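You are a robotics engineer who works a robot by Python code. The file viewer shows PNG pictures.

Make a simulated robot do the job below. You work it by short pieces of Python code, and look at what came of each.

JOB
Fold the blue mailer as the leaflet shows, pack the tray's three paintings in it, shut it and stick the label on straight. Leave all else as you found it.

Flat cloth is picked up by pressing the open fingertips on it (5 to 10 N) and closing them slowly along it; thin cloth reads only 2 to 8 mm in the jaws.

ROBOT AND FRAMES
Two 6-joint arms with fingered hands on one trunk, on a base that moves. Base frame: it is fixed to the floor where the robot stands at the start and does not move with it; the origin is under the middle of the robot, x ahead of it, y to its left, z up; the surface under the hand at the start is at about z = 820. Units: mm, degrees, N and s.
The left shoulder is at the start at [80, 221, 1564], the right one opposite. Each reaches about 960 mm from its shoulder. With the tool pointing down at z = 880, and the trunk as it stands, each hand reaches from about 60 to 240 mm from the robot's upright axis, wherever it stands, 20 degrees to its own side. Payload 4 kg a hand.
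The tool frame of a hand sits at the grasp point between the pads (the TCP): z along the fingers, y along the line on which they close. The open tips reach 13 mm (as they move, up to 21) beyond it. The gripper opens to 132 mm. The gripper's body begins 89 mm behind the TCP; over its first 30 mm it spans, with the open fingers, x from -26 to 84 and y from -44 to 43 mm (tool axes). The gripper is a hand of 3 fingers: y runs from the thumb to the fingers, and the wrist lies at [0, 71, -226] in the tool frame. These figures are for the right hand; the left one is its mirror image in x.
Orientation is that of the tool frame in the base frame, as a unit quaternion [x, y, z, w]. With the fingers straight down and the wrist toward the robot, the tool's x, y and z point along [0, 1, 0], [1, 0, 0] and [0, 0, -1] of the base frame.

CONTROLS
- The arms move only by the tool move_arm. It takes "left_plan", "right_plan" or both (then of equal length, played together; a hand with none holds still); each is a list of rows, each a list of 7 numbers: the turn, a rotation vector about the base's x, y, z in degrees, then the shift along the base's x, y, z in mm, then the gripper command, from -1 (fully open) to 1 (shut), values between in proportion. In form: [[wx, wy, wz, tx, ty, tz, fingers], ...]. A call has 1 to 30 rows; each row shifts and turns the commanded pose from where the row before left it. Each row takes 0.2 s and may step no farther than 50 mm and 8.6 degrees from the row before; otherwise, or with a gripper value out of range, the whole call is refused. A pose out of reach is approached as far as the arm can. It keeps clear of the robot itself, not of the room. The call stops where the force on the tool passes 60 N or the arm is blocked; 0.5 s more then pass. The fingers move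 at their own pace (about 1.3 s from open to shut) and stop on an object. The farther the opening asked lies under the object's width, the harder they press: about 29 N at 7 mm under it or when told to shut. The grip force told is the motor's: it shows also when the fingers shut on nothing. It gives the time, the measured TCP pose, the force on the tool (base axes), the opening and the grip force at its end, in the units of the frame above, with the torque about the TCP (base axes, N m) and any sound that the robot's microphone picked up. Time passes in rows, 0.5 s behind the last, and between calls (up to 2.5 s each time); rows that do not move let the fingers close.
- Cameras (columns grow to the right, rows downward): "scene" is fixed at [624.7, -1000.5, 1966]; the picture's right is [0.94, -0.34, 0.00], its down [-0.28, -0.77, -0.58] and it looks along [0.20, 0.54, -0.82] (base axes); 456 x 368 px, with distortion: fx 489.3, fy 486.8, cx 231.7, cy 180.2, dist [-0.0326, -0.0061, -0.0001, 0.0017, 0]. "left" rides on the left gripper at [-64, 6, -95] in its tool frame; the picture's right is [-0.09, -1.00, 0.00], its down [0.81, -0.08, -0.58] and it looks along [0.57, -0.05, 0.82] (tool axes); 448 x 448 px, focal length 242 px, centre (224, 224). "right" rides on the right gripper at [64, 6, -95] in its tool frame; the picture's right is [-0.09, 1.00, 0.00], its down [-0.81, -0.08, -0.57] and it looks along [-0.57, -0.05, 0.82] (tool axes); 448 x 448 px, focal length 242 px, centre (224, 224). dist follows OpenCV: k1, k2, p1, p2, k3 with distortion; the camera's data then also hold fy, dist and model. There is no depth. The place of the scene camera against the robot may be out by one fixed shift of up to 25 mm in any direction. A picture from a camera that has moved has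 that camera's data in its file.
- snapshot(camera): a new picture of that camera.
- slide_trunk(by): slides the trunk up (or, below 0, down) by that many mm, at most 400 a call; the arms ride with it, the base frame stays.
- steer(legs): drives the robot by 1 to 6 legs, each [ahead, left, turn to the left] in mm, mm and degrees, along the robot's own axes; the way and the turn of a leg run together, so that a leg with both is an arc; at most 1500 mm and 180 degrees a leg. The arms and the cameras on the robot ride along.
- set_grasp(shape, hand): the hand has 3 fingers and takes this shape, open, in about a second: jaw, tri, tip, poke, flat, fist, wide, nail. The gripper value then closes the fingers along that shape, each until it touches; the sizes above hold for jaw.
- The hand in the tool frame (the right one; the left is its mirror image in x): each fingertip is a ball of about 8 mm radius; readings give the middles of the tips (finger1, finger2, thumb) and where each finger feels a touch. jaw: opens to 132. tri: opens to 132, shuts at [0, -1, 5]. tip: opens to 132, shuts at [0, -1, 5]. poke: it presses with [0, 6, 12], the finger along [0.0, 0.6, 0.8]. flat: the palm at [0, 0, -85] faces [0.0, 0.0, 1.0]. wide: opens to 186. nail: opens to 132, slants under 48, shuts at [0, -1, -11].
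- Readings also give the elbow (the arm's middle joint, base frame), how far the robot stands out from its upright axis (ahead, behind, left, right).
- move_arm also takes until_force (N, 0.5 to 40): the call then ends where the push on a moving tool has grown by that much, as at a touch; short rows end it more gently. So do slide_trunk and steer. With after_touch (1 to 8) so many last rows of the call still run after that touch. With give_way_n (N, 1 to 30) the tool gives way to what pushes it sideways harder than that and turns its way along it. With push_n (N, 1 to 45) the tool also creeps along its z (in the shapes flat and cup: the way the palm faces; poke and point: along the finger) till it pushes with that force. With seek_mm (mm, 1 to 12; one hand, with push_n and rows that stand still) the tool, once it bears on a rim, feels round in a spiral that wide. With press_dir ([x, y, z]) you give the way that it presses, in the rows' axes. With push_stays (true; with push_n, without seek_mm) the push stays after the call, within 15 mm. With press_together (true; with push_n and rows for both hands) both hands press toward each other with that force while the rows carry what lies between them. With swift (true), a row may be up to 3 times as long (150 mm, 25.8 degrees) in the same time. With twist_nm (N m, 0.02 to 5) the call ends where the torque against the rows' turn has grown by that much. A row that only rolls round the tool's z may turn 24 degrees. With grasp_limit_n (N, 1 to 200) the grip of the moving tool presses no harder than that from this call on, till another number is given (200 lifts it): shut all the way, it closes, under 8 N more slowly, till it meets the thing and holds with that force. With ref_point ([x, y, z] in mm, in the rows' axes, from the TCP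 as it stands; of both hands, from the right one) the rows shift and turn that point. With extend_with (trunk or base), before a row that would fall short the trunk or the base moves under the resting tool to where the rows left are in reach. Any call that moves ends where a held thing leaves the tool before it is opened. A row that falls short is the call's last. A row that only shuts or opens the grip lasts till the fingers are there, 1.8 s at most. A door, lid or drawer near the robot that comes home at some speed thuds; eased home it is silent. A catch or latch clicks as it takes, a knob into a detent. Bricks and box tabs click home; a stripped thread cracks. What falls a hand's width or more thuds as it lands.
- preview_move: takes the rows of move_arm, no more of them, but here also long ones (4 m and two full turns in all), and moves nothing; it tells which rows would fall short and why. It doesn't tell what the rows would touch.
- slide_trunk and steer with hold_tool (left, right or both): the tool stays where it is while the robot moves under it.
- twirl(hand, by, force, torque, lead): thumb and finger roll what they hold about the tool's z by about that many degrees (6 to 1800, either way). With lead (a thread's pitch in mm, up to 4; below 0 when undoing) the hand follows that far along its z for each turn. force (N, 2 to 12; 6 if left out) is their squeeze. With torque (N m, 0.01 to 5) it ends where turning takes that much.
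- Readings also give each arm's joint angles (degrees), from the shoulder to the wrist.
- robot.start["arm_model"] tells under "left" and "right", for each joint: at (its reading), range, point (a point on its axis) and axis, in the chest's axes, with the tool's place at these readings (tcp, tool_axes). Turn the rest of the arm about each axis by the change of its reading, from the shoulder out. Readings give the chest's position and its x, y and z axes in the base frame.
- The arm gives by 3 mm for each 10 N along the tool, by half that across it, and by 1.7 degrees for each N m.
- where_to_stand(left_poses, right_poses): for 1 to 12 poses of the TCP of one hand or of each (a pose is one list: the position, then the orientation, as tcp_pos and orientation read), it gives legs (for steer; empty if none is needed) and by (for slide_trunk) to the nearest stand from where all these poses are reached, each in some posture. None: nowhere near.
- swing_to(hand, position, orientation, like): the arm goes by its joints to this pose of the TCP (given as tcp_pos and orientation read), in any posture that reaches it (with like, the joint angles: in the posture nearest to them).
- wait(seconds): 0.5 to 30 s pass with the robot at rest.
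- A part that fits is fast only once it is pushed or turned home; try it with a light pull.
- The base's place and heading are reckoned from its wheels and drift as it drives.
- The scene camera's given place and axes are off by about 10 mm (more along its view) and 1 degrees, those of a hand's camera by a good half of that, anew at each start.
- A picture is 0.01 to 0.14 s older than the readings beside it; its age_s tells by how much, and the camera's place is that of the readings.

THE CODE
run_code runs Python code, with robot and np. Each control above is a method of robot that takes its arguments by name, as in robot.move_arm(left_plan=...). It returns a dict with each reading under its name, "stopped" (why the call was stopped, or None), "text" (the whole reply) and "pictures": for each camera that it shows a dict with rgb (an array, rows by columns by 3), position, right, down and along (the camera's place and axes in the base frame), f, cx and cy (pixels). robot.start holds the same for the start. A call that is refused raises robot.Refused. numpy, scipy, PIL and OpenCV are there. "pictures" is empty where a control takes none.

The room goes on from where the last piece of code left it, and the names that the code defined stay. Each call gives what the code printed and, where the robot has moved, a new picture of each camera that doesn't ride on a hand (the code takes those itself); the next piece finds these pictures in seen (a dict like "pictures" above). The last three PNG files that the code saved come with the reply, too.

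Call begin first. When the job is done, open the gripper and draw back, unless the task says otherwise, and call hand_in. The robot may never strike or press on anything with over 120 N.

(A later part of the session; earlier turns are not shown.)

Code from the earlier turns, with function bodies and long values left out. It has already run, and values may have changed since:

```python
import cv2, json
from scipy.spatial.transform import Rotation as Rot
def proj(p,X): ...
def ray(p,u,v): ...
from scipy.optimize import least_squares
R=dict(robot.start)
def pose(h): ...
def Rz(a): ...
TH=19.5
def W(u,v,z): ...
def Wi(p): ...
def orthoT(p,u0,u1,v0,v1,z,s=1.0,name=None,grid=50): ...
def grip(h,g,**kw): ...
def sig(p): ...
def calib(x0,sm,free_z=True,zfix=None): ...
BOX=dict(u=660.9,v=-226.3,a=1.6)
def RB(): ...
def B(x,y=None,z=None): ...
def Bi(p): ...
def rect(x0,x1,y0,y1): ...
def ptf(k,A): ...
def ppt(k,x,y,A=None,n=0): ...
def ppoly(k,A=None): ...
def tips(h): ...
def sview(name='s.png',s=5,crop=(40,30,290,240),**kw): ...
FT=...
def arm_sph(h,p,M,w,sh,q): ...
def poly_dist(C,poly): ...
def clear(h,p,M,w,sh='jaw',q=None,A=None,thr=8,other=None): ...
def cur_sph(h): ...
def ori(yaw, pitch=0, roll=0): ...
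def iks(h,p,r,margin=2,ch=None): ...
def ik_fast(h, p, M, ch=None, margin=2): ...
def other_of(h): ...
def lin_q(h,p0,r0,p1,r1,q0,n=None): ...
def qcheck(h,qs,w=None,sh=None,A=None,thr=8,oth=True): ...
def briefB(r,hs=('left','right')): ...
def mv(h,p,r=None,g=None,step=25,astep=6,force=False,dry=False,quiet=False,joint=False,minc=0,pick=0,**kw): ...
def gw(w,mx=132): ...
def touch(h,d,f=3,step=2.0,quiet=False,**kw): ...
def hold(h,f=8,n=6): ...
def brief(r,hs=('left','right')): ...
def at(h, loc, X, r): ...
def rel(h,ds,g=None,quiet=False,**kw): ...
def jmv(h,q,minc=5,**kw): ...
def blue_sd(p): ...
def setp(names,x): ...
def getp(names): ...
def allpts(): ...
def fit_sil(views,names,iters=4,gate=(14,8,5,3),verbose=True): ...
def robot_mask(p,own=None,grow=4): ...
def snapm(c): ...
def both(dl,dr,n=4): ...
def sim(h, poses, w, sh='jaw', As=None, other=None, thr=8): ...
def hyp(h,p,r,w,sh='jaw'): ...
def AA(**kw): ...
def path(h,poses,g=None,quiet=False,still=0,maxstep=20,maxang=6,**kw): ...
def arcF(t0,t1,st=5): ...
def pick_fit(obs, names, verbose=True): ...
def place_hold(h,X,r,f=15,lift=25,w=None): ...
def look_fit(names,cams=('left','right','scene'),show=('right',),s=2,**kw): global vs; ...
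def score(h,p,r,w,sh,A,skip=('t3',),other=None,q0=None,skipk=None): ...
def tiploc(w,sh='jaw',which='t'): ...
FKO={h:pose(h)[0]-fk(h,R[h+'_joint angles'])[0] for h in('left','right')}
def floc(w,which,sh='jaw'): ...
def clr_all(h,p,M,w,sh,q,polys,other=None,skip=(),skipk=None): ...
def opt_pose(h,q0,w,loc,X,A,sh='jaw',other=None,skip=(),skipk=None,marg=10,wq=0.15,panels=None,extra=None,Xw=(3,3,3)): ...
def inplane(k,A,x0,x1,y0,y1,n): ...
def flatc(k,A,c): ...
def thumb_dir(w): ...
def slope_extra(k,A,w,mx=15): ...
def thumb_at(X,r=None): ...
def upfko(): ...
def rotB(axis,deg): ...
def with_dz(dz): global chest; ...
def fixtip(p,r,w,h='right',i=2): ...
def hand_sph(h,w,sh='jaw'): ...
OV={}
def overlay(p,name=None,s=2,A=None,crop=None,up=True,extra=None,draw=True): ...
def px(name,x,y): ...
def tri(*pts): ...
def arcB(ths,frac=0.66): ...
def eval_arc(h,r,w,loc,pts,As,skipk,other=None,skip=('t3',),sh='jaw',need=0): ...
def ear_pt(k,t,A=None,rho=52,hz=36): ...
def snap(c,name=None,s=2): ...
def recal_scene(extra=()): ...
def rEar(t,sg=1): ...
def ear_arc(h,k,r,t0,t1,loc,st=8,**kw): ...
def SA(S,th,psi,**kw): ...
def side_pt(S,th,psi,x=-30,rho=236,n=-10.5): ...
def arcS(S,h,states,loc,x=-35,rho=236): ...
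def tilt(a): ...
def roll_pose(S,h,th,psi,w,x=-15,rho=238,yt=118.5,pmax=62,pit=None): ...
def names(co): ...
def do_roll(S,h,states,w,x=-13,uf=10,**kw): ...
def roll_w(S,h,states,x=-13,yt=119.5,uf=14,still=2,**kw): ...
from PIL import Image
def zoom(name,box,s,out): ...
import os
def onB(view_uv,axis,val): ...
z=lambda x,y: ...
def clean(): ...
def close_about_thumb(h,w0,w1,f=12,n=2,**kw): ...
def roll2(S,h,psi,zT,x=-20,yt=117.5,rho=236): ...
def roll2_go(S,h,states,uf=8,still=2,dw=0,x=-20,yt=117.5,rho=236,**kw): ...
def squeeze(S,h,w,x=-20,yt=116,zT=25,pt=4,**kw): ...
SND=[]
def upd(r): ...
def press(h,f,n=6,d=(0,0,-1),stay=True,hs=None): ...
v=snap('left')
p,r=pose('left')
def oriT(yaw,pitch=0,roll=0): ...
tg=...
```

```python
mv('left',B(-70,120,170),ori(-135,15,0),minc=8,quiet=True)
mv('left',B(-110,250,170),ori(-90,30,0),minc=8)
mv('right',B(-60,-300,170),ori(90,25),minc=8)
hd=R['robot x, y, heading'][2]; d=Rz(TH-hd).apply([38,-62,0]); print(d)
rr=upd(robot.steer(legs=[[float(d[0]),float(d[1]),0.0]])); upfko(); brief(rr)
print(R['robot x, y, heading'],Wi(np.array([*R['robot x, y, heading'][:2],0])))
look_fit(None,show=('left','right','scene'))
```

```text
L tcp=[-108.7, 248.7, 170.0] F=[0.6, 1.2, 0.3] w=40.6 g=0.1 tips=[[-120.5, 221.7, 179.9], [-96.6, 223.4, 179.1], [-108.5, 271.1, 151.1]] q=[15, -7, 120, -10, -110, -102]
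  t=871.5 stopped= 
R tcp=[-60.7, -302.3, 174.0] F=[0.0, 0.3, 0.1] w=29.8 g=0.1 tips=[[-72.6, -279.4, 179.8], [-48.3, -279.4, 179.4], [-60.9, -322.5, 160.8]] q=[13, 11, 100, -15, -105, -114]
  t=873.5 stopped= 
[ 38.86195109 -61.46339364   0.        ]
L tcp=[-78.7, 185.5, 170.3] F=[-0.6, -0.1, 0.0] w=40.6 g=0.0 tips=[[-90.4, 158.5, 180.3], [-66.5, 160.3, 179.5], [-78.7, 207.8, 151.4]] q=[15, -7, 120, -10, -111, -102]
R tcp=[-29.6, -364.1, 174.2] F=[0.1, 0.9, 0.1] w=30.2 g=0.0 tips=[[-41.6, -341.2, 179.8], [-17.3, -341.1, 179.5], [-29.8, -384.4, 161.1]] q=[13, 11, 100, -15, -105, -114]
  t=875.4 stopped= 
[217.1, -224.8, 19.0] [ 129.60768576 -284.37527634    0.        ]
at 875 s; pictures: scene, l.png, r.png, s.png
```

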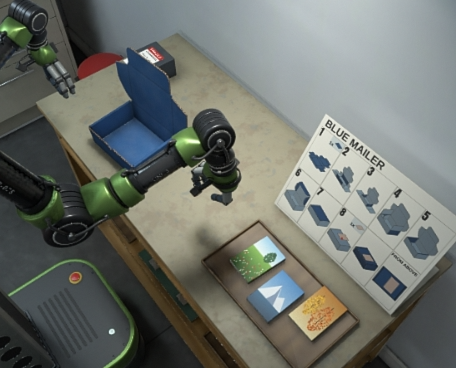

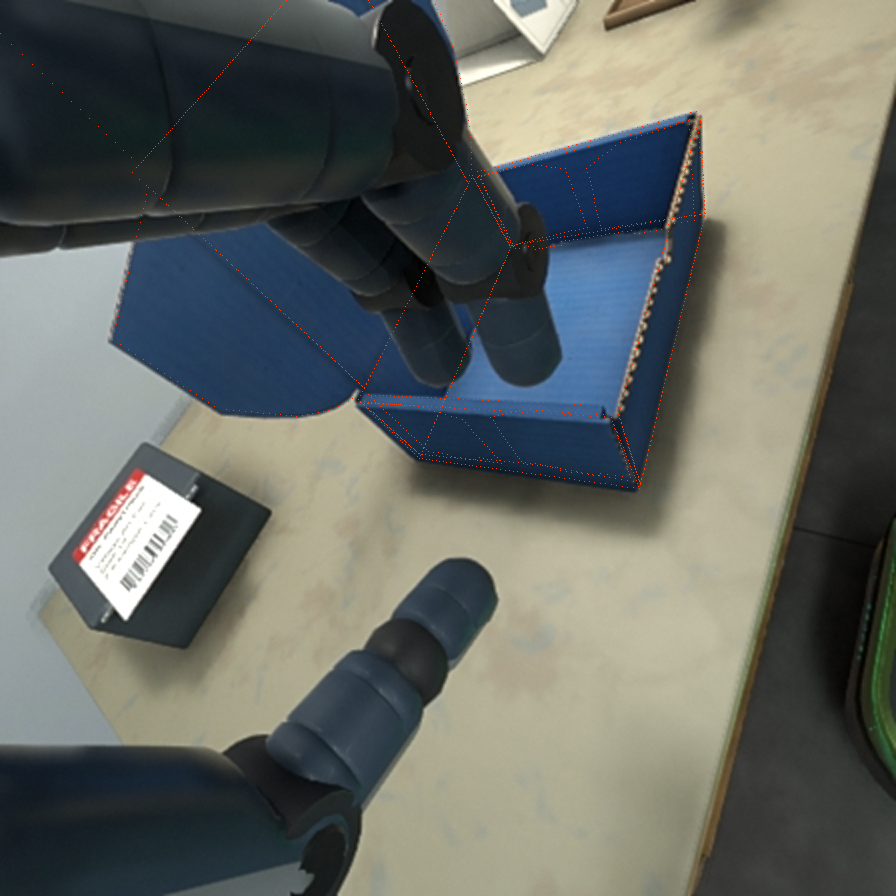

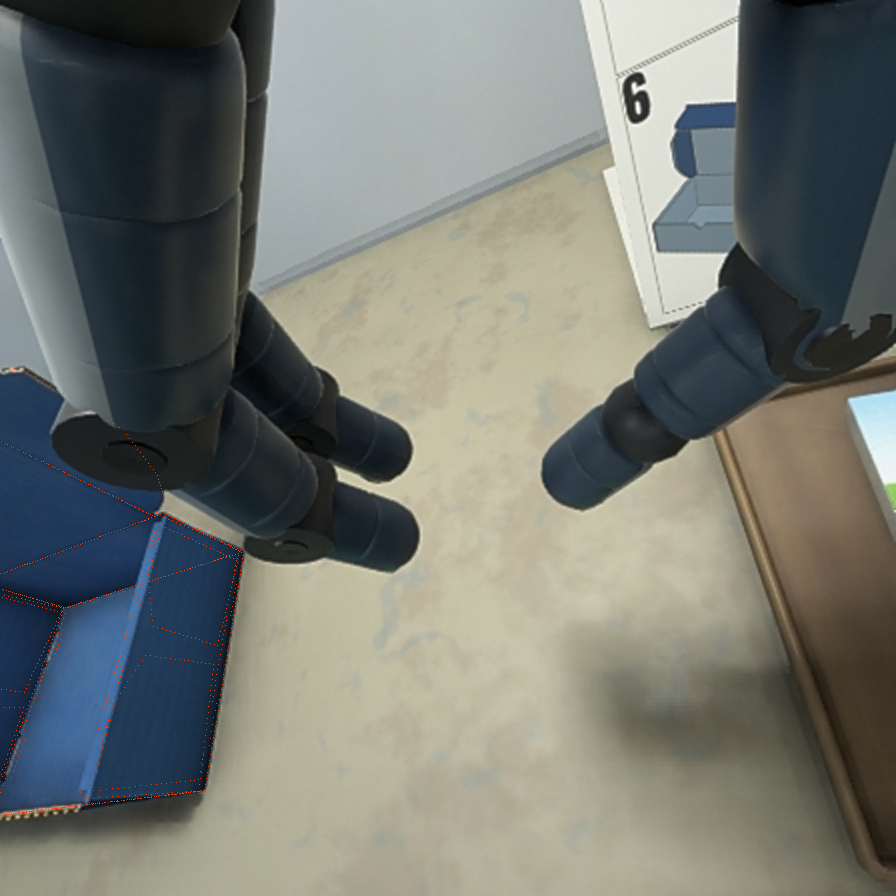

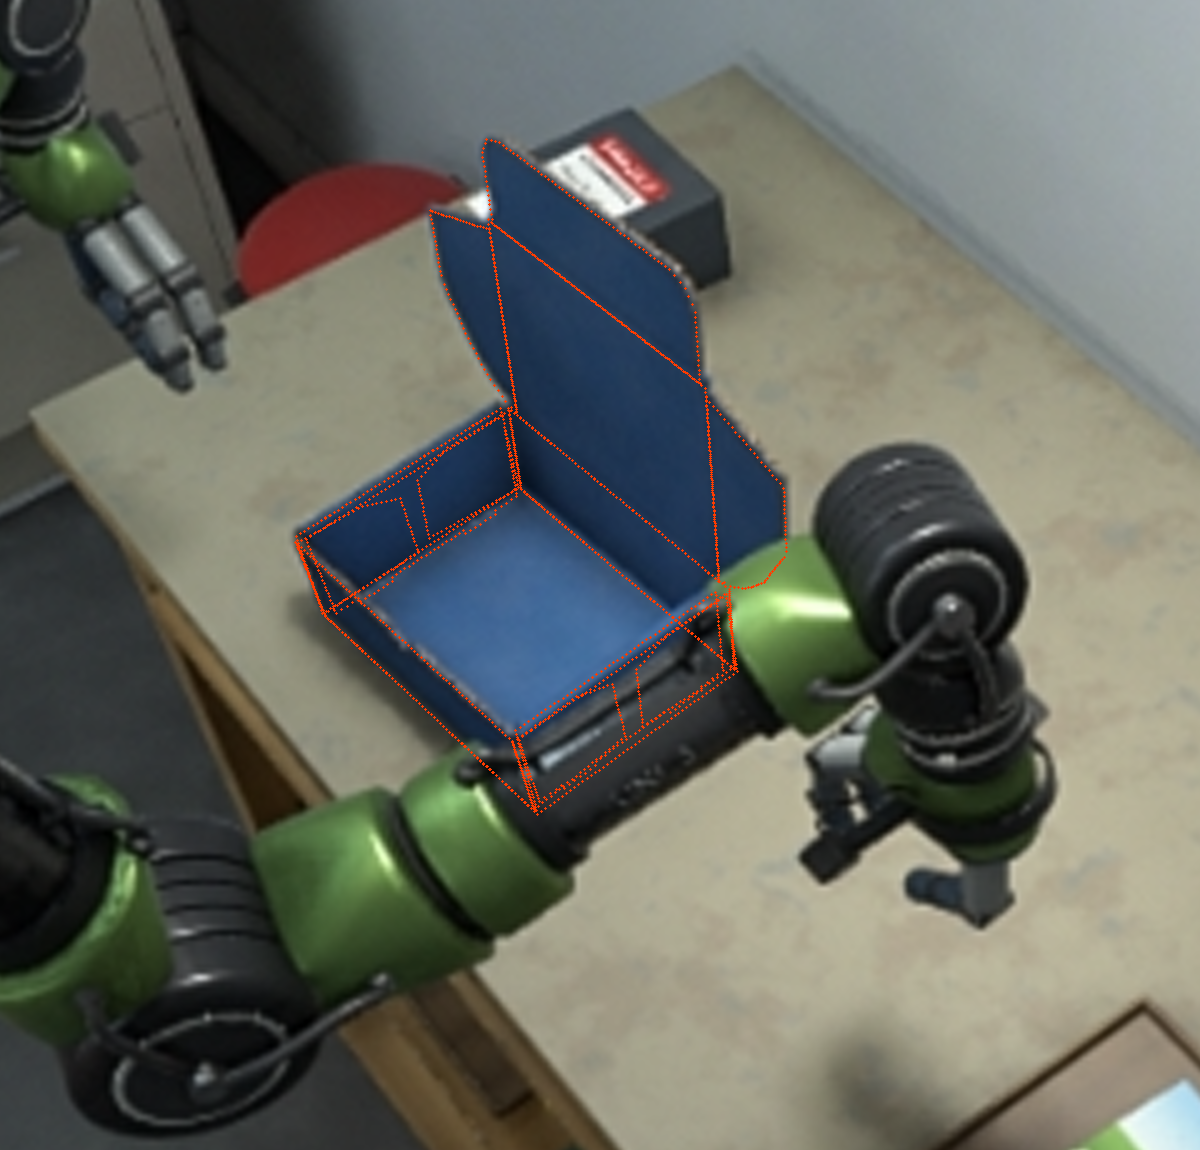

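```python
grip('right',-1)
TV=[]
for i,(u_,v_) in enumerate([(620,-760),(610,-880)]):
    mv('right',W(u_,v_,950),oriT(90,0),minc=8)
    v=snap('right'); TV.append(v); overlay(v,f't{i}.png',2,draw=False)
im=[orthoT(v,520,780,-1040,-630,840,2.0,None,50) for v in TV]
Image.fromarray(np.vstack(im)).save('o.png')
```

```text
R tcp=[-64.8, -542.4, 129.9] F=[-0.1, 0.0, 0.8] w=131.2 g=0.1 tips=[[-69.4, -467.9, 124.8], [-46.3, -469.7, 125.1], [-72.5, -617.3, 125.4]] q=[24, 10, 92, -36, -84, -116]
  t=879.7 stopped= 
R tcp=[-85.7, -660.3, 129.0] F=[-0.4, -0.1, 0.4] w=131.2 g=0.1 tips=[[-90.3, -585.8, 123.8], [-67.3, -587.6, 124.1], [-93.5, -735.2, 124.6]] q=[36, 18, 81, -32, -75, -125]
  t=881.9 stopped=
at 882 s; pictures: scene, t0.png, t1.png, o.png
```

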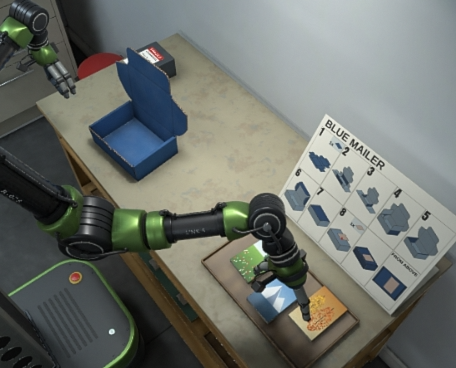

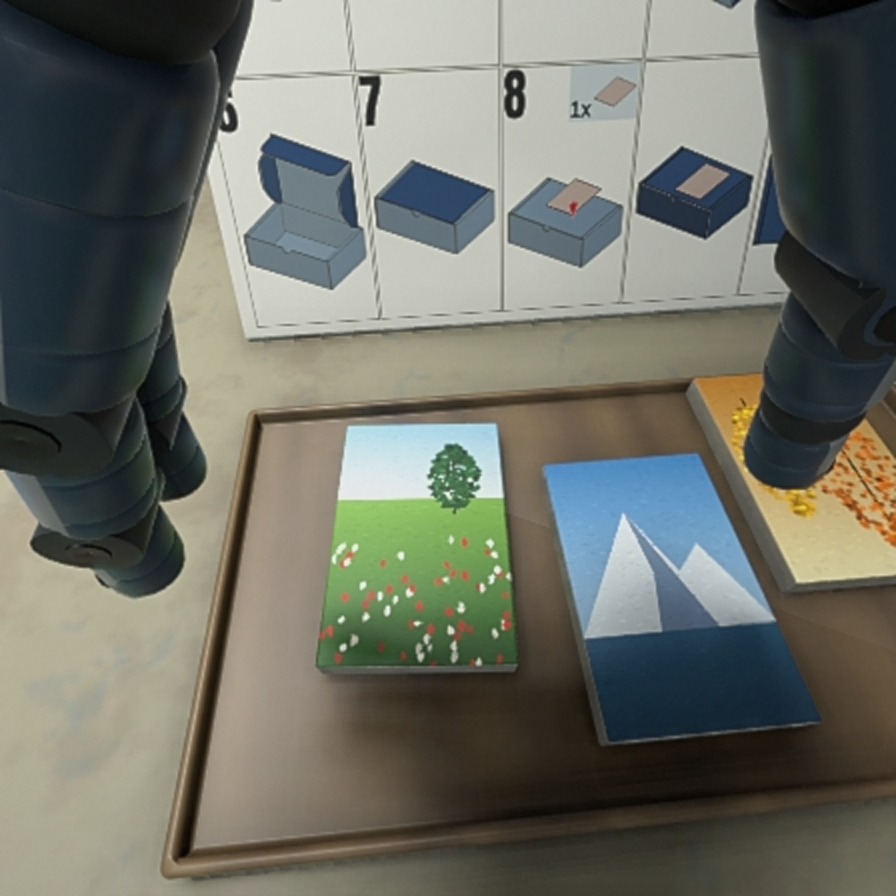

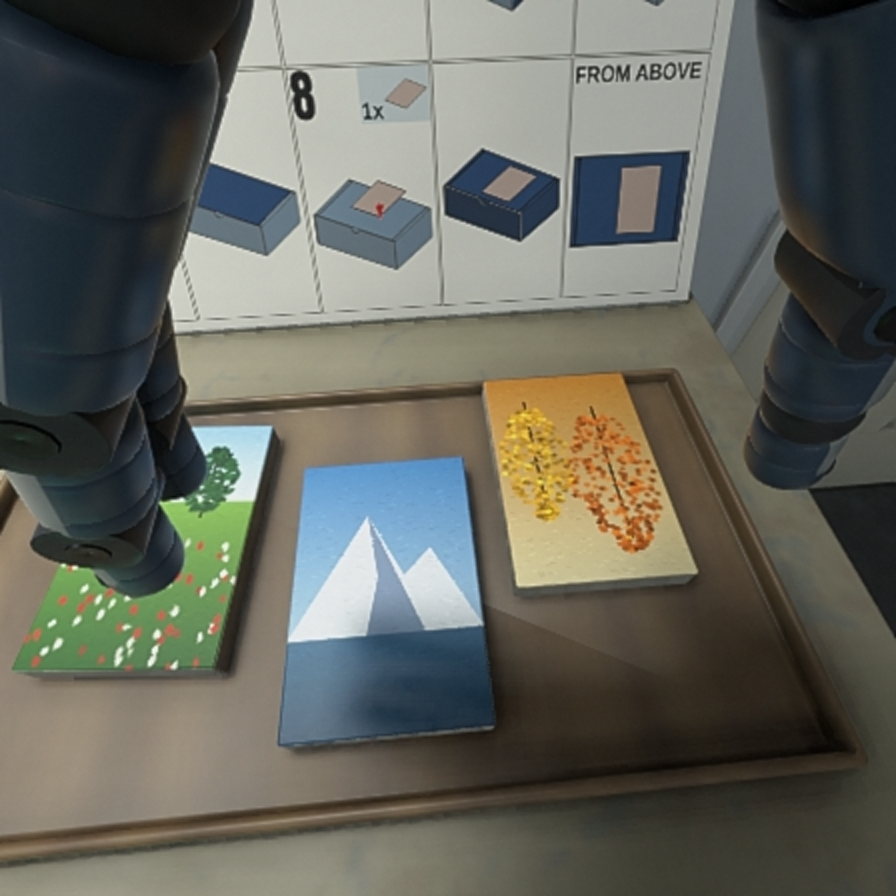

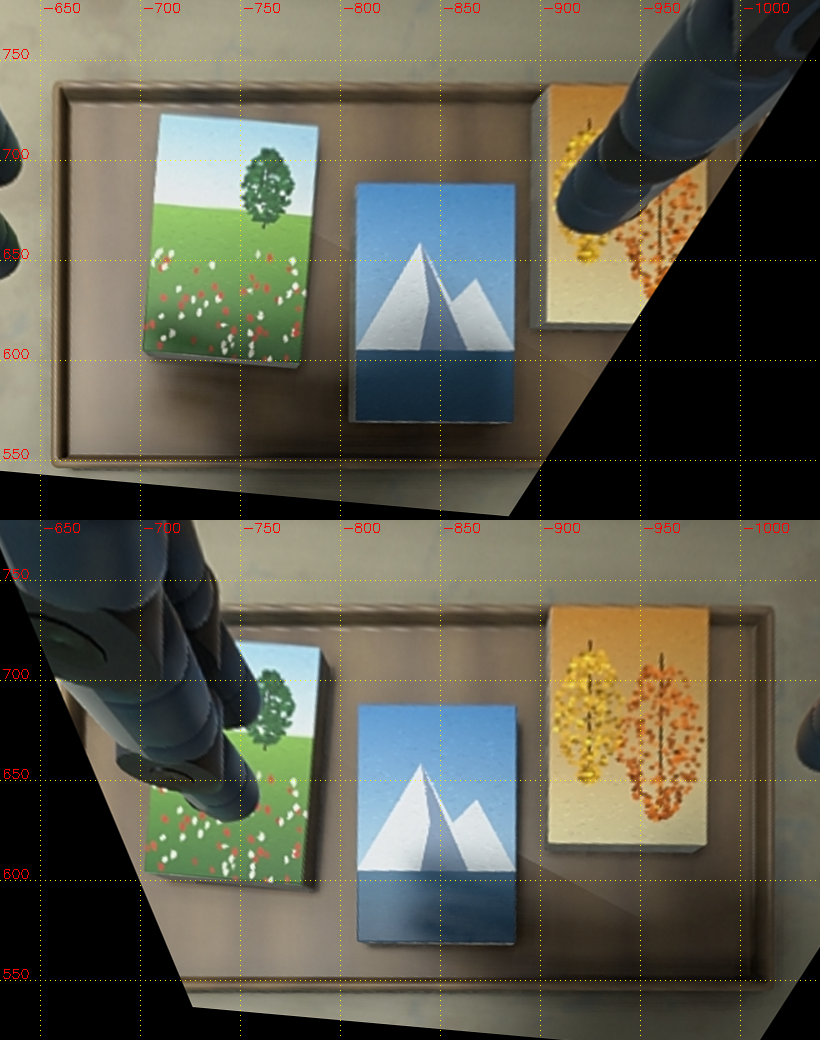

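```python
for sh_ in ('jaw','tip','tri','nail'):
  if sh_ in FT:
    for w_ in (80,88):
        S_,L_=hand_sph('right',w_,sh_); print(sh_,w_,[(l,S_[i].round(1).tolist()) for i,l in enumerate(L_) if l in('t3','t2')][-6:])
print(list(FT))
PT={'g':(660.5,-745.6,-4.3),'b':(628.5,-848,0),'o':(677.5,-943.7,-0.3)}
OV0={}
for i,v in enumerate(TV): overlay(v,f't{i}.png',2,draw=False)
for a_,b_ in [((348,425),None),((497,423),(272,426)),((517,665),(219,669)),((317,667),(13,669)),((544,465),(305,467)),((699,454),(463,458)),((820,722),(495,727)),((605,740),(279,744)),((696,378),(484,381)),((794,584),(517,586))]:
    if b_: print(a_,Wi(tri(px('t0.png',*a_),px('t1.png',*b_))).round(1))
print('bottom',Wi(tri(px('t0.png',783,591),px('t1.png',515,594))).round(1))
os.remove('t0.png'); os.remove('t1.png')
```

```text
jaw 80 [('t2', [0.0, -52.7, -15.0, 9.0]), ('t3', [0.0, -52.0, -11.2, 8.3]), ('t3', [0.0, -51.3, -7.4, 8.3]), ('t3', [0.0, -50.6, -3.6, 8.3]), ('t3', [0.0, -50.0, 0.2, 8.3]), ('t3', [0.0, -49.3, 4.0, 8.3])]
jaw 88 [('t2', [0.0, -55.3, -15.0, 9.0]), ('t3', [0.0, -54.9, -11.2, 8.3]), ('t3', [0.0, -54.5, -7.4, 8.3]), ('t3', [0.0, -54.1, -3.6, 8.3]), ('t3', [0.0, -53.7, 0.2, 8.3]), ('t3', [0.0, -53.3, 4.0, 8.3])]
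tip 80 [('t2', [0.0, -52.7, -15.0, 9.0]), ('t3', [0.0, -52.0, -11.2, 8.3]), ('t3', [0.0, -51.3, -7.4, 8.3]), ('t3', [0.0, -50.6, -3.6, 8.3]), ('t3', [0.0, -50.0, 0.2, 8.3]), ('t3', [0.0, -49.3, 4.0, 8.3])]
tip 88 [('t2', [0.0, -55.3, -15.0, 9.0]), ('t3', [0.0, -54.9, -11.2, 8.3]), ('t3', [0.0, -54.5, -7.4, 8.3]), ('t3', [0.0, -54.1, -3.6, 8.3]), ('t3', [0.0, -53.7, 0.2, 8.3]), ('t3', [0.0, -53.3, 4.0, 8.3])]
tri 80 [('t2', [0.0, -52.7, -15.0, 9.0]), ('t3', [0.0, -52.0, -11.2, 8.3]), ('t3', [0.0, -51.3, -7.4, 8.3]), ('t3', [0.0, -50.6, -3.6, 8.3]), ('t3', [0.0, -50.0, 0.2, 8.3]), ('t3', [0.0, -49.3, 4.0, 8.3])]
tri 88 [('t2', [0.0, -55.3, -15.0, 9.0]), ('t3', [0.0, -54.9, -11.2, 8.3]), ('t3', [0.0, -54.5, -7.4, 8.3]), ('t3', [0.0, -54.1, -3.6, 8.3]), ('t3', [0.0, -53.7, 0.2, 8.3]), ('t3', [0.0, -53.3, 4.0, 8.3])]
nail 80 [('t2', [0.0, -51.9, -17.4, 9.0]), ('t3', [0.0, -51.1, -13.6, 8.3]), ('t3', [0.0, -50.4, -9.8, 8.3]), ('t3', [0.0, -49.7, -6.0, 8.3]), ('t3', [0.0, -48.9, -2.2, 8.3]), ('t3', [0.0, -48.2, 1.6, 8.3])]
nail 88 [('t2', [0.0, -54.7, -17.0, 9.0]), ('t3', [0.0, -54.2, -13.2, 8.3]), ('t3', [0.0, -53.7, -9.4, 8.3]), ('t3', [0.0, -53.3, -5.6, 8.3]), ('t3', [0.0, -52.8, -1.8, 8.3]), ('t3', [0.0, -52.3, 2.0, 8.3])]
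['jaw', 'nail', 'wide', 'tip', 'tri']
(497, 423) [ 717.1 -789.3  839.7]
(517, 665) [ 599.2 -780.1  833.8]
(317, 667) [ 605.2 -701.2  838.6]
(544, 465) [ 689.  -808.8  839.5]
(699, 454) [ 687.8 -888.1  838.9]
(820, 722) [ 568.9 -887.3  837.4]
(605, 740) [ 570.7 -807.5  835.7]
(696, 378) [ 737.2 -905.3  840.6]
(794, 584) [ 620.3 -904.6  836.2]
bottom [ 620.  -904.6  827.4]
at 882 s; pictures: none, as the robot has not moved
```

```python
def pt_pose(k,z,off=-12,side=0):
    u_,v_,a_=PT[k]; c=np.array([u_,v_])+Rz(a_).apply([off,side,0])[:2]
    return W(c[0],c[1],z),oriT(90+a_,0)
def briefT(h='right'):
    print(h,'tcpT',Wi(pose(h)[0]).round(1),'tips',Wi(tips(h)).round(1).tolist(),'F',R[h+'_force'],'w',R[h+'_grip_width'],'g',R[h+'_grasp_force'],R['stopped'])
p_,r_=pt_pose('g',900,side=3.5); mv('right',p_,r_,minc=8,quiet=True); grip('right',gw(90))
p_,r_=pt_pose('g',860,side=3.5); path('right',[(p_,r_)],maxstep=10,quiet=True,still=2); briefT()
v=snap('right'); overlay(v,'r.png',2,draw=False)
im=orthoT(v,570,750,-850,-670,839,5.0,None,10)
def mark(im,u1,v1,s,pts,rad=8,col=(255,0,255)):
    for q in pts: cv2.circle(im,(int((v1-q[1])*s),int((u1-q[0])*s)),int(rad*s),col,1)
    return im
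Image.fromarray(mark(orthoT(v,570,750,-850,-670,839,5.0,None,50),750,-670,5.0,Wi(tips('right')))).save('o.png')
```

```text
right tcpT [ 648.2 -741.2  860.7] tips [[641.0, -687.1, 855.4], [664.4, -689.2, 855.6], [644.0, -794.8, 857.1]] F [1.2, 0.4, -1.0] w 89.1 g 0.2 None
at 888 s; pictures: scene, r.png, o.png
```

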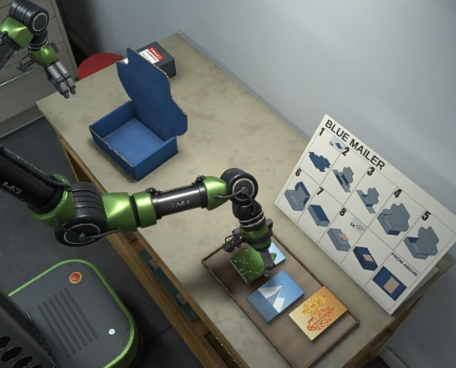

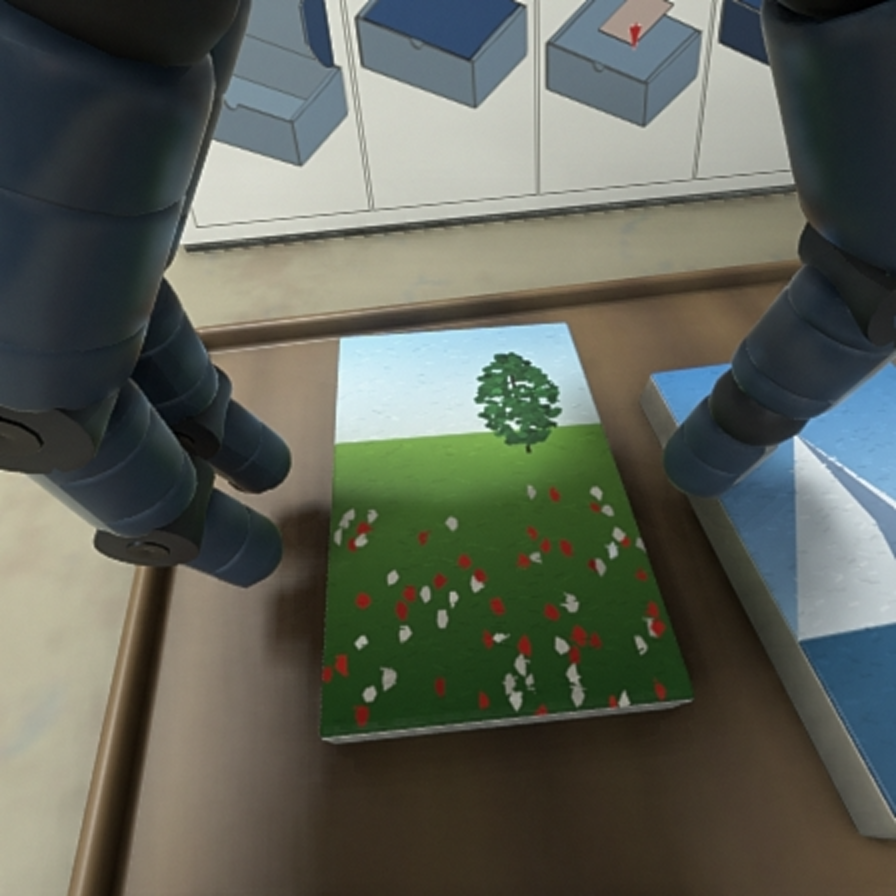

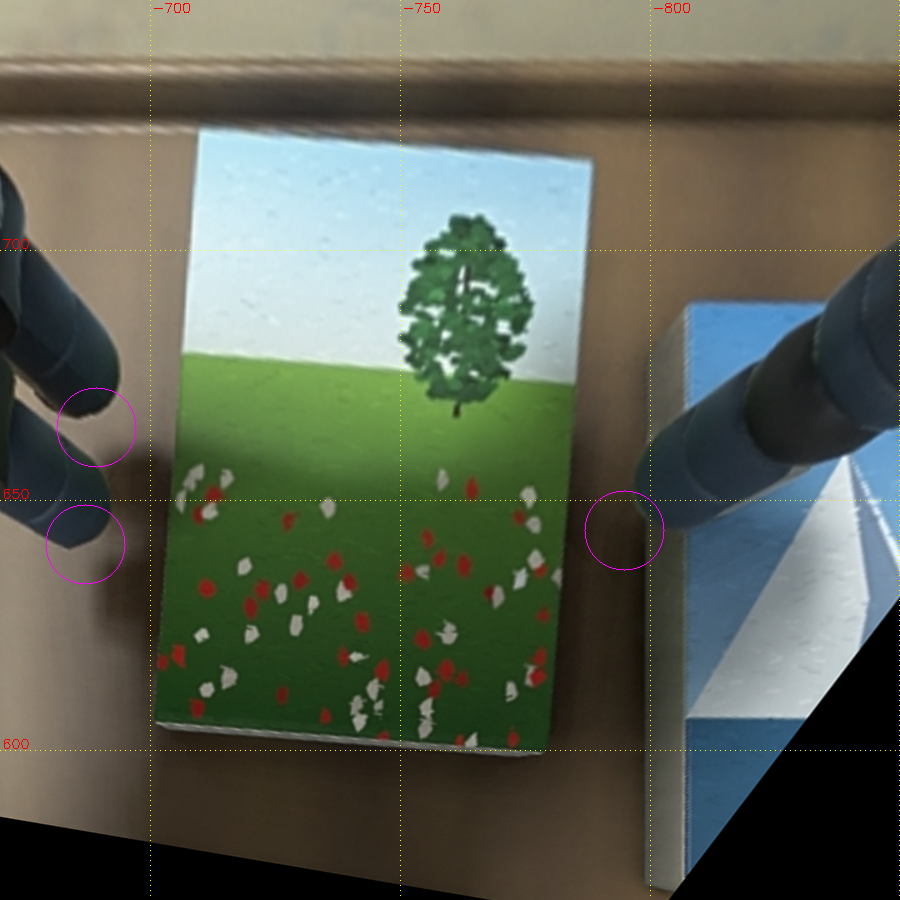

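```python
def pick(k,f=14):
    clean(); rr=touch('right',[0,0,-27],2.5,1.0,quiet=True); briefT()
    zt=tips('right')[:,2].min()
    if zt>840: print('stopped high'); return False
    rel('right',[[0,0,0.6]]*2,quiet=True)
    rr=rel('right',[[0,0,0]]*8,g=gw(66),grasp_limit_n=f,quiet=True); briefT()
    rr=rel('right',[[0,0,4]]*3+[[0,0,8]]*3+[[0,0,0]]*3,quiet=True); briefT(); print(rr.get('right_mean force'),R['right_wrist_torque'],rr.get('right_touch'))
    return True
pick('g')
v=snap('right'); overlay(v,'r.png',2,draw=False)
```

```text
right tcpT [ 649.9 -740.4  838.9] tips [[642.8, -686.4, 833.7], [666.2, -688.4, 833.9], [645.7, -794.1, 835.2]] F [1.0, -0.8, 0.9] w 89.1 g 0.1 stopped in row 25 (right hand): the force on the tool changed by as much as was asked; the commanded pose now lies on the row's line, as far along as the tool got
right tcpT [ 649.1 -741.2  840.6] tips [[640.7, -698.4, 835.5], [664.7, -699.5, 835.0], [645.6, -784.3, 836.9]] F [0.2, -0.2, -0.5] w 67.7 g 7.4 None
right tcpT [ 649.8 -741.6  877.1] tips [[641.4, -698.9, 872.0], [665.4, -700.0, 871.5], [646.3, -784.7, 873.4]] F [0.3, -0.6, -0.7] w 67.7 g 6.3 None
[-0.11, -0.02, -0.3] [0.03, -0.01, 0.0] [[12.5, 36.1, 5.1], [-11.3, 35.9, 5.3], [0.5, -36.5, 4.0]]
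at 899 s; pictures: scene, r.png
```

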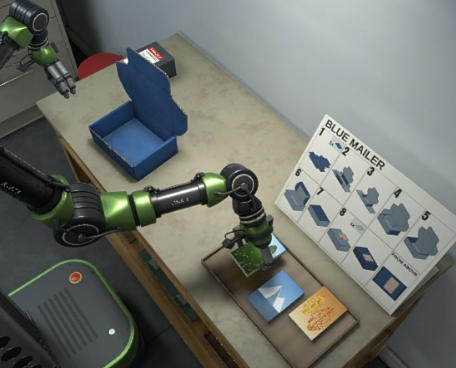

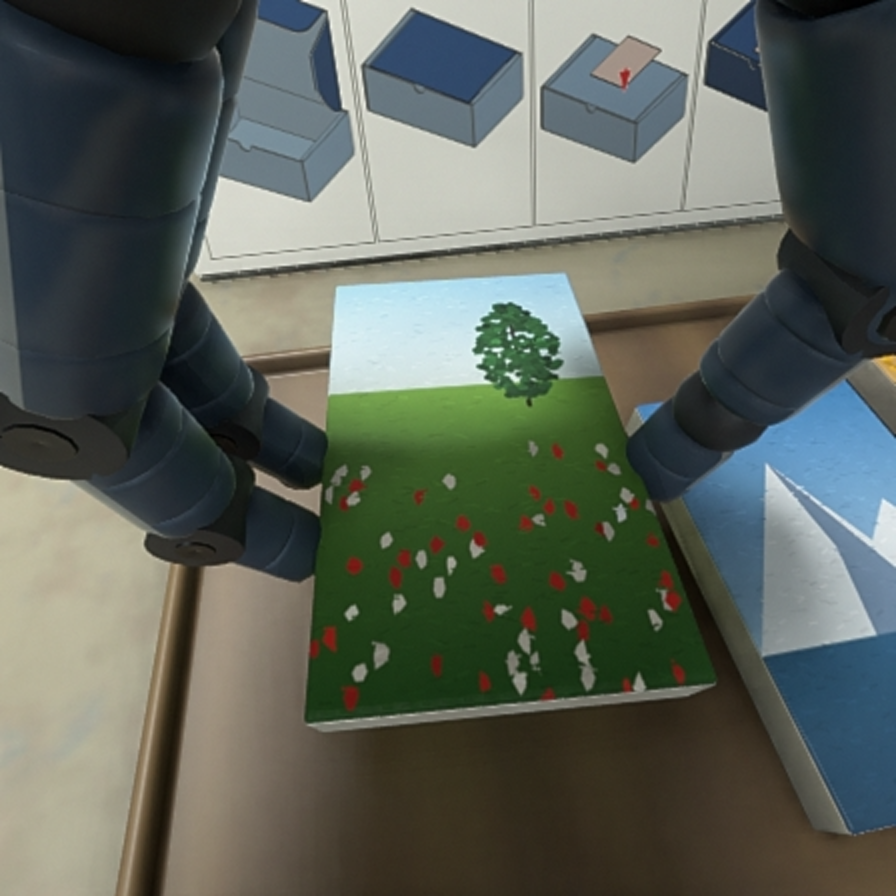

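```python
p,r=pose('right'); print(R['right_fingertips'])
def toolpt(view_uv,h,z):
    pp,uv=view_uv; p,r=pose(h); o=r.inv().apply(pp['position']-p); d=r.inv().apply(ray(pp,*uv)); return o+d*(z-o[2])/d[2]
for z_ in (-2,1.5,5):
    c_=[toolpt(px('r.png',*q),'right',z_)[:2].round(1).tolist() for q in [(337,287),(566,274),(715,683),(305,721)]]; print(z_,c_)
for t_ in tips('right'): print(proj(v,t_))
overlay(v,'r.png',2,draw=False); im=np.array(Image.open('r.png'))
rot=OV['r.png'][3]; print(rot)
zoom('r.png',(220,380,400,620),4,'z1.png'); zoom('r.png',(580,380,760,560),5,'z2.png')
```

```text
[[11.8, 42.0, 5.1], [-12.2, 42.8, 5.5], [0.1, -43.2, 3.8]]
-2 [[-68.7, 33.0], [-67.6, -36.9], [47.1, -36.1], [46.4, 33.7]]
1.5 [[-73.5, 33.9], [-72.3, -38.7], [46.8, -37.8], [46.0, 34.6]]
5 [[-78.3, 34.8], [-77.1, -40.5], [46.4, -39.6], [45.6, 35.6]]
[304.30613064 173.9734633 ]
[300.92365538 218.83475876]
[121.44911923 214.22461015]
180
at 899 s; pictures: r.png, z1.png, z2.png
```

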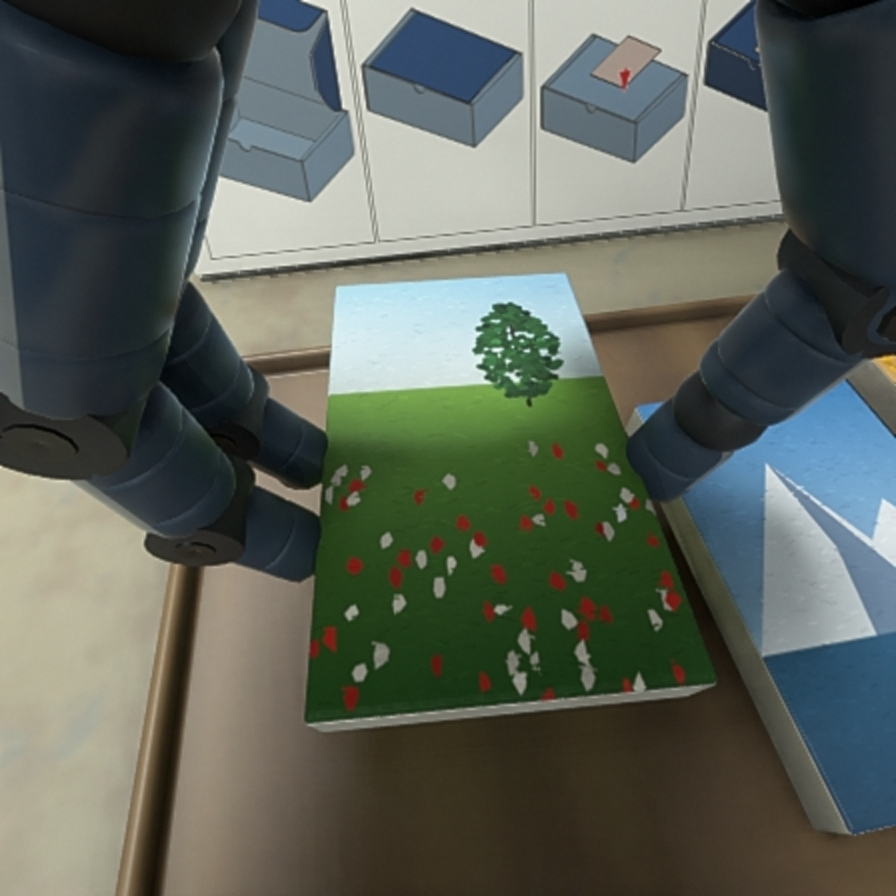

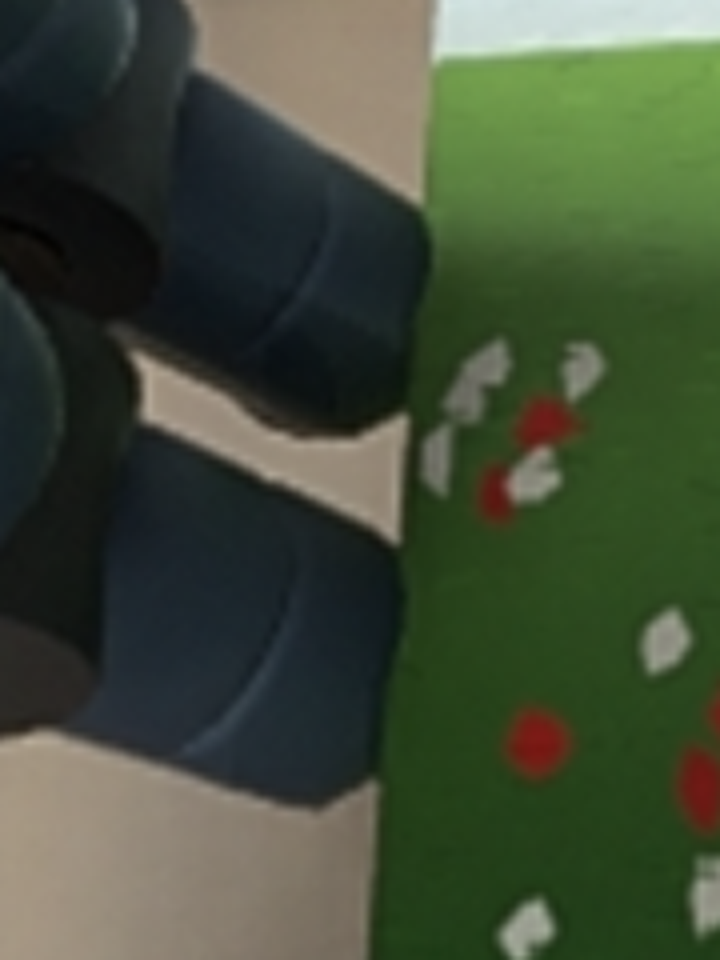

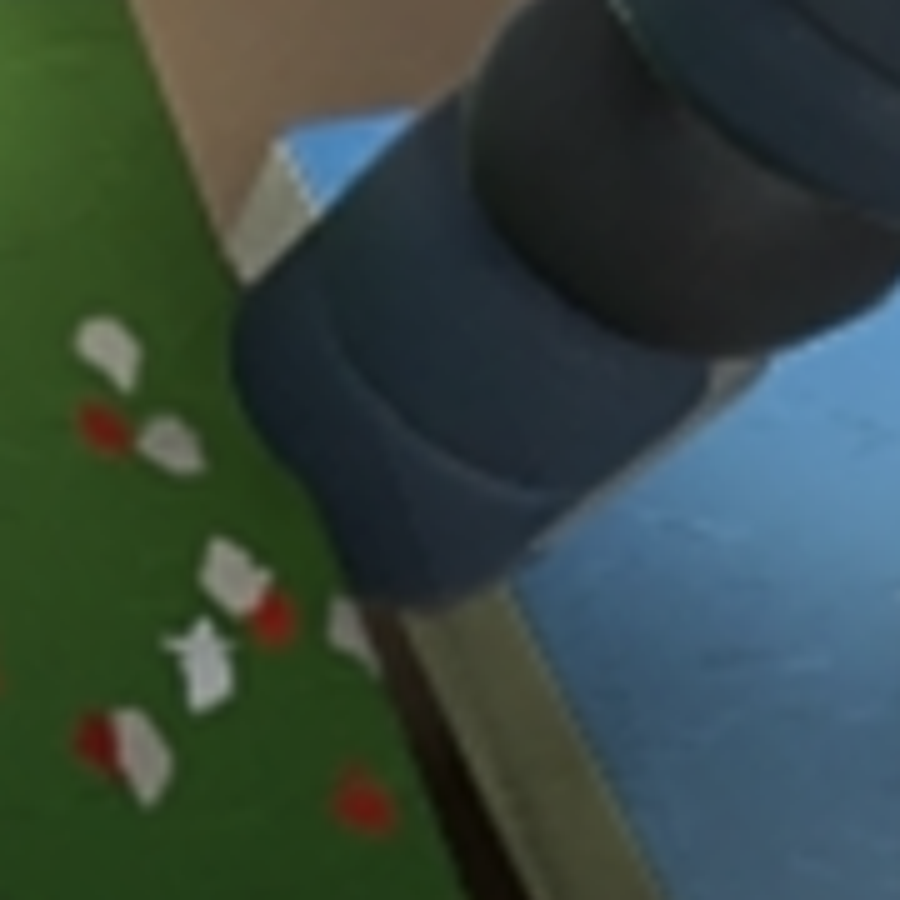

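```python
def pnp(name,pts,L=119.3,Wd=78.7,h='right',free=False):
    p,r=pose(h); obs=[px(name,*q) for q in pts]; M_=np.array([[-L/2,Wd/2,0],[-L/2,-Wd/2,0],[L/2,-Wd/2,0],[L/2,Wd/2,0]])
    def f(x):
        X=Rot.from_rotvec(x[3:6]).apply(M_)+x[:3]; return np.concatenate([proj(o[0],p+r.apply(X[i]))-o[1] for i,o in enumerate(obs)])
    for s0 in (0,0.4,-0.4):
        s_=least_squares(f,[-13,0,2,s0,0,0]); print(s_.x[:3].round(1),np.degrees(s_.x[3:]).round(1),s_.fun.round(1),(Rot.from_rotvec(s_.x[3:6]).apply(M_)+s_.x[:3]).round(1).tolist())
pnp('r.png',[(337,287),(566,274),(715,683),(305,721)])
vs_=snap('scene'); overlay(vs_,'s.png',8,crop=(200,200,340,340),draw=False)
```

```text
[-14.3  -2.9   6.2] [-1.1 -3.   0.1] [ 3.5 -0.9 -4.5 -1.2  0.4  1.4  0.1 -0.1] [[-73.9, 36.3, 2.3], [-73.8, -42.4, 3.8], [45.3, -42.1, 10.1], [45.2, 36.5, 8.6]]
[-14.3  -2.9   6.2] [-1.1 -3.   0.1] [ 3.5 -0.9 -4.5 -1.2  0.4  1.4  0.1 -0.1] [[-73.9, 36.3, 2.3], [-73.8, -42.4, 3.8], [45.3, -42.1, 10.1], [45.2, 36.5, 8.6]]
[-14.3  -2.9   6.2] [-1.1 -3.   0.1] [ 3.5 -0.9 -4.5 -1.2  0.4  1.4  0.1 -0.1] [[-73.9, 36.3, 2.3], [-73.8, -42.4, 3.8], [45.3, -42.1, 10.1], [45.2, 36.5, 8.6]]
at 899 s; pictures: s.png
```

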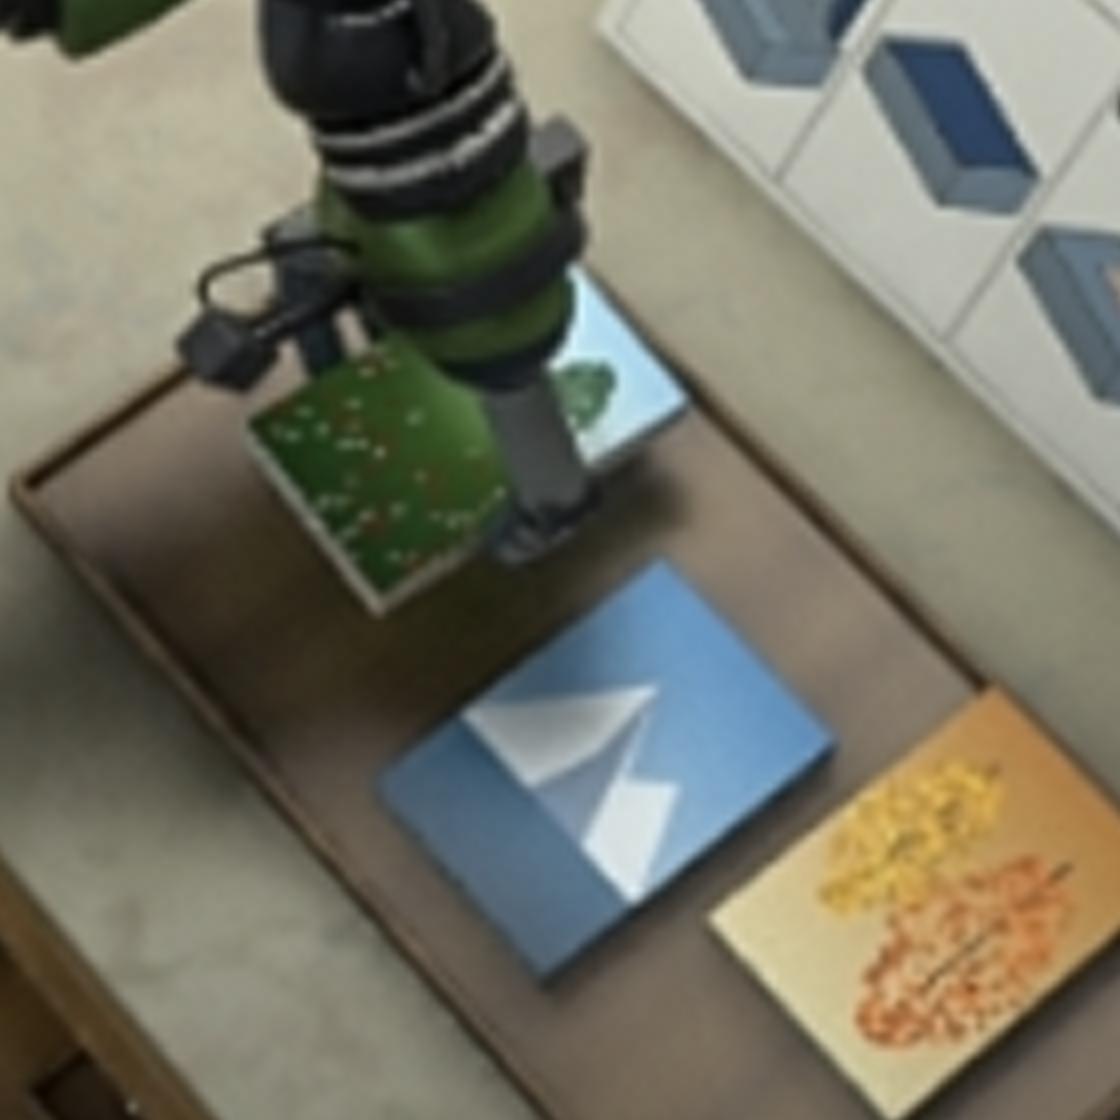

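```python
clean(); rel('right',[[0,0,-7]]*4,quiet=True); touch('right',[0,0,-10],1.5,0.8,quiet=True); briefT()
rel('right',[[0,0,0]]*6,g=gw(88),quiet=True); briefT()
v=snap('right'); overlay(v,'r.png',2,draw=False)
Image.fromarray(mark(orthoT(v,570,750,-850,-670,839,5.0,None,50),750,-670,5.0,Wi(tips('right')))).save('o.png')
```

```text
right tcpT [ 648.7 -741.1  840.2] tips [[640.3, -698.3, 835.1], [664.3, -699.4, 834.7], [645.2, -784.1, 836.4]] F [-0.3, 0.9, 0.5] w 67.8 g 7.2 stopped in row 13 (right hand): the force on the tool changed by as much as was asked; the commanded pose now lies on the row's line, as far along as the tool got
right tcpT [ 648.8 -741.   840.2] tips [[641.7, -688.8, 834.9], [664.2, -689.7, 835.7], [644.5, -794.3, 836.3]] F [0.0, 0.3, 0.1] w 87.9 g 0.1 None
at 905 s; pictures: scene, r.png, o.png
```

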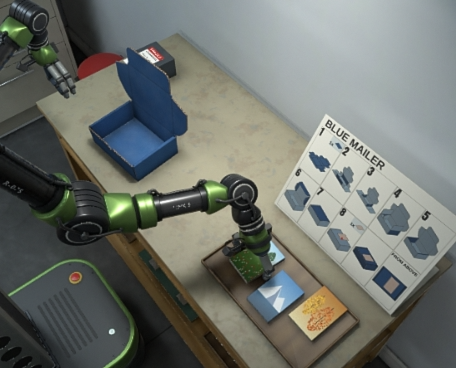

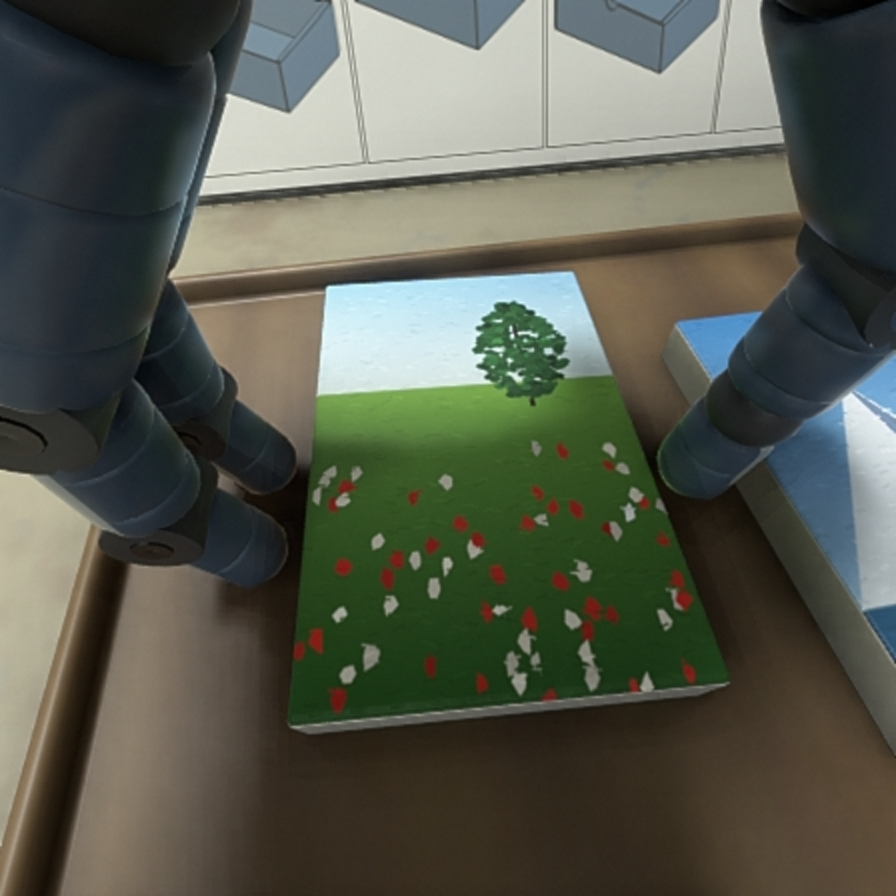

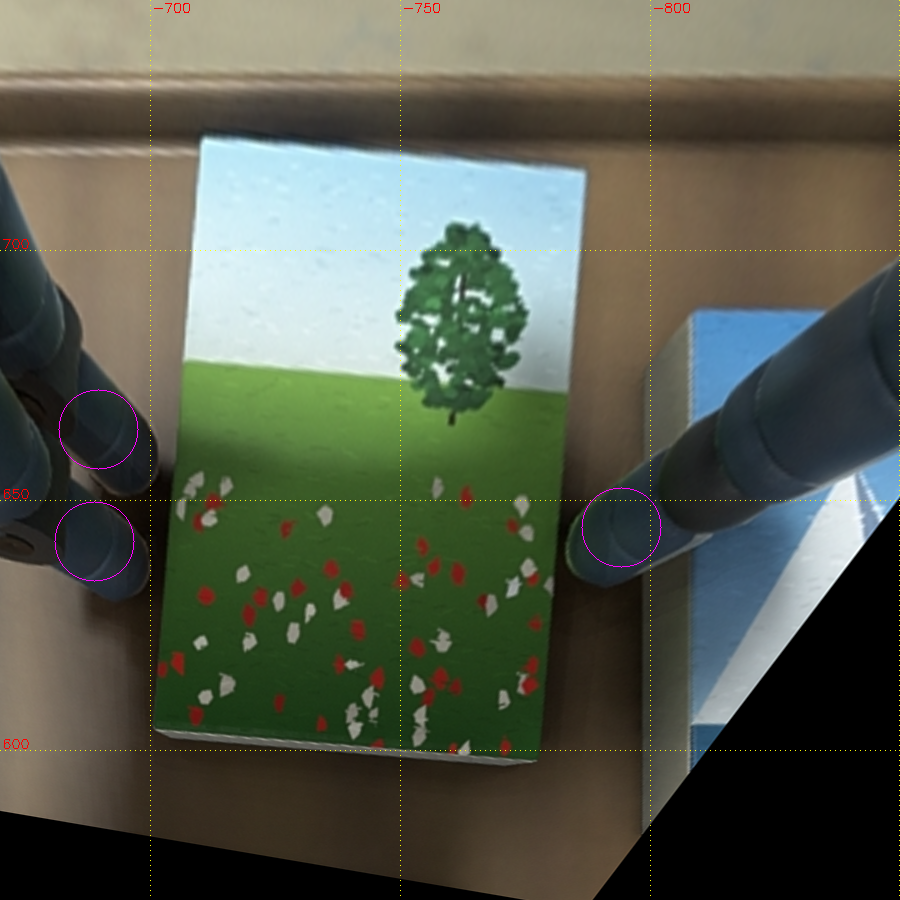

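```python
from scipy.ndimage import map_coordinates as mc
def pwidth(v,k,z=839,alongs=(-45,-40,-35,35,40,45),cen=None):
    u_,v_,a_=cen or PT[k]; out=[]; img=np.asarray(v['rgb'],float)
    for s_ in alongs:
        t=np.arange(-50,50,0.1); Q=np.array([u_,v_,0])+Rz(a_).apply(np.c_[np.full_like(t,s_),t,0*t]); X=Rz(TH).apply(np.c_[Q[:,:2],np.full_like(t,z)])
        uv=proj(v,X); c=np.stack([mc(img[...,i],[uv[:,1]-0.5,uv[:,0]-0.5],order=1) for i in range(3)],1)
        g=np.linalg.norm(c[10:]-c[:-10],axis=1); tt=t[5:-5]
        m1=(tt>30)&(tt<48); m0=(tt<-30)&(tt>-48)
        out.append((round(tt[m1][g[m1].argmax()],1),round(tt[m0][g[m0].argmax()],1)))
    o=np.array(out); print('widths',(o[:,0]-o[:,1]).round(1),'mid',((o[:,0]+o[:,1])/2).round(1))
pwidth(TV[0],'g'); pwidth(v,'g')
upd(robot.wait(seconds=6)); v=snap('right'); pwidth(v,'g')
```

```text
widths [74.2 69.4 79.8 79.6 79.4 79.3] mid [ 3.6 -3.4  1.2  0.7  0.3  0.9]
widths [67.1 64.6 77.5 77.4 77.1 77.2] mid [ 2.2 -0.8  2.   1.5  1.6  1.5]
widths [67.1 64.6 77.6 77.5 77.1 77.2] mid [ 2.1 -0.9  1.8  1.4  1.4  1.4]
at 911 s; pictures: scene
```

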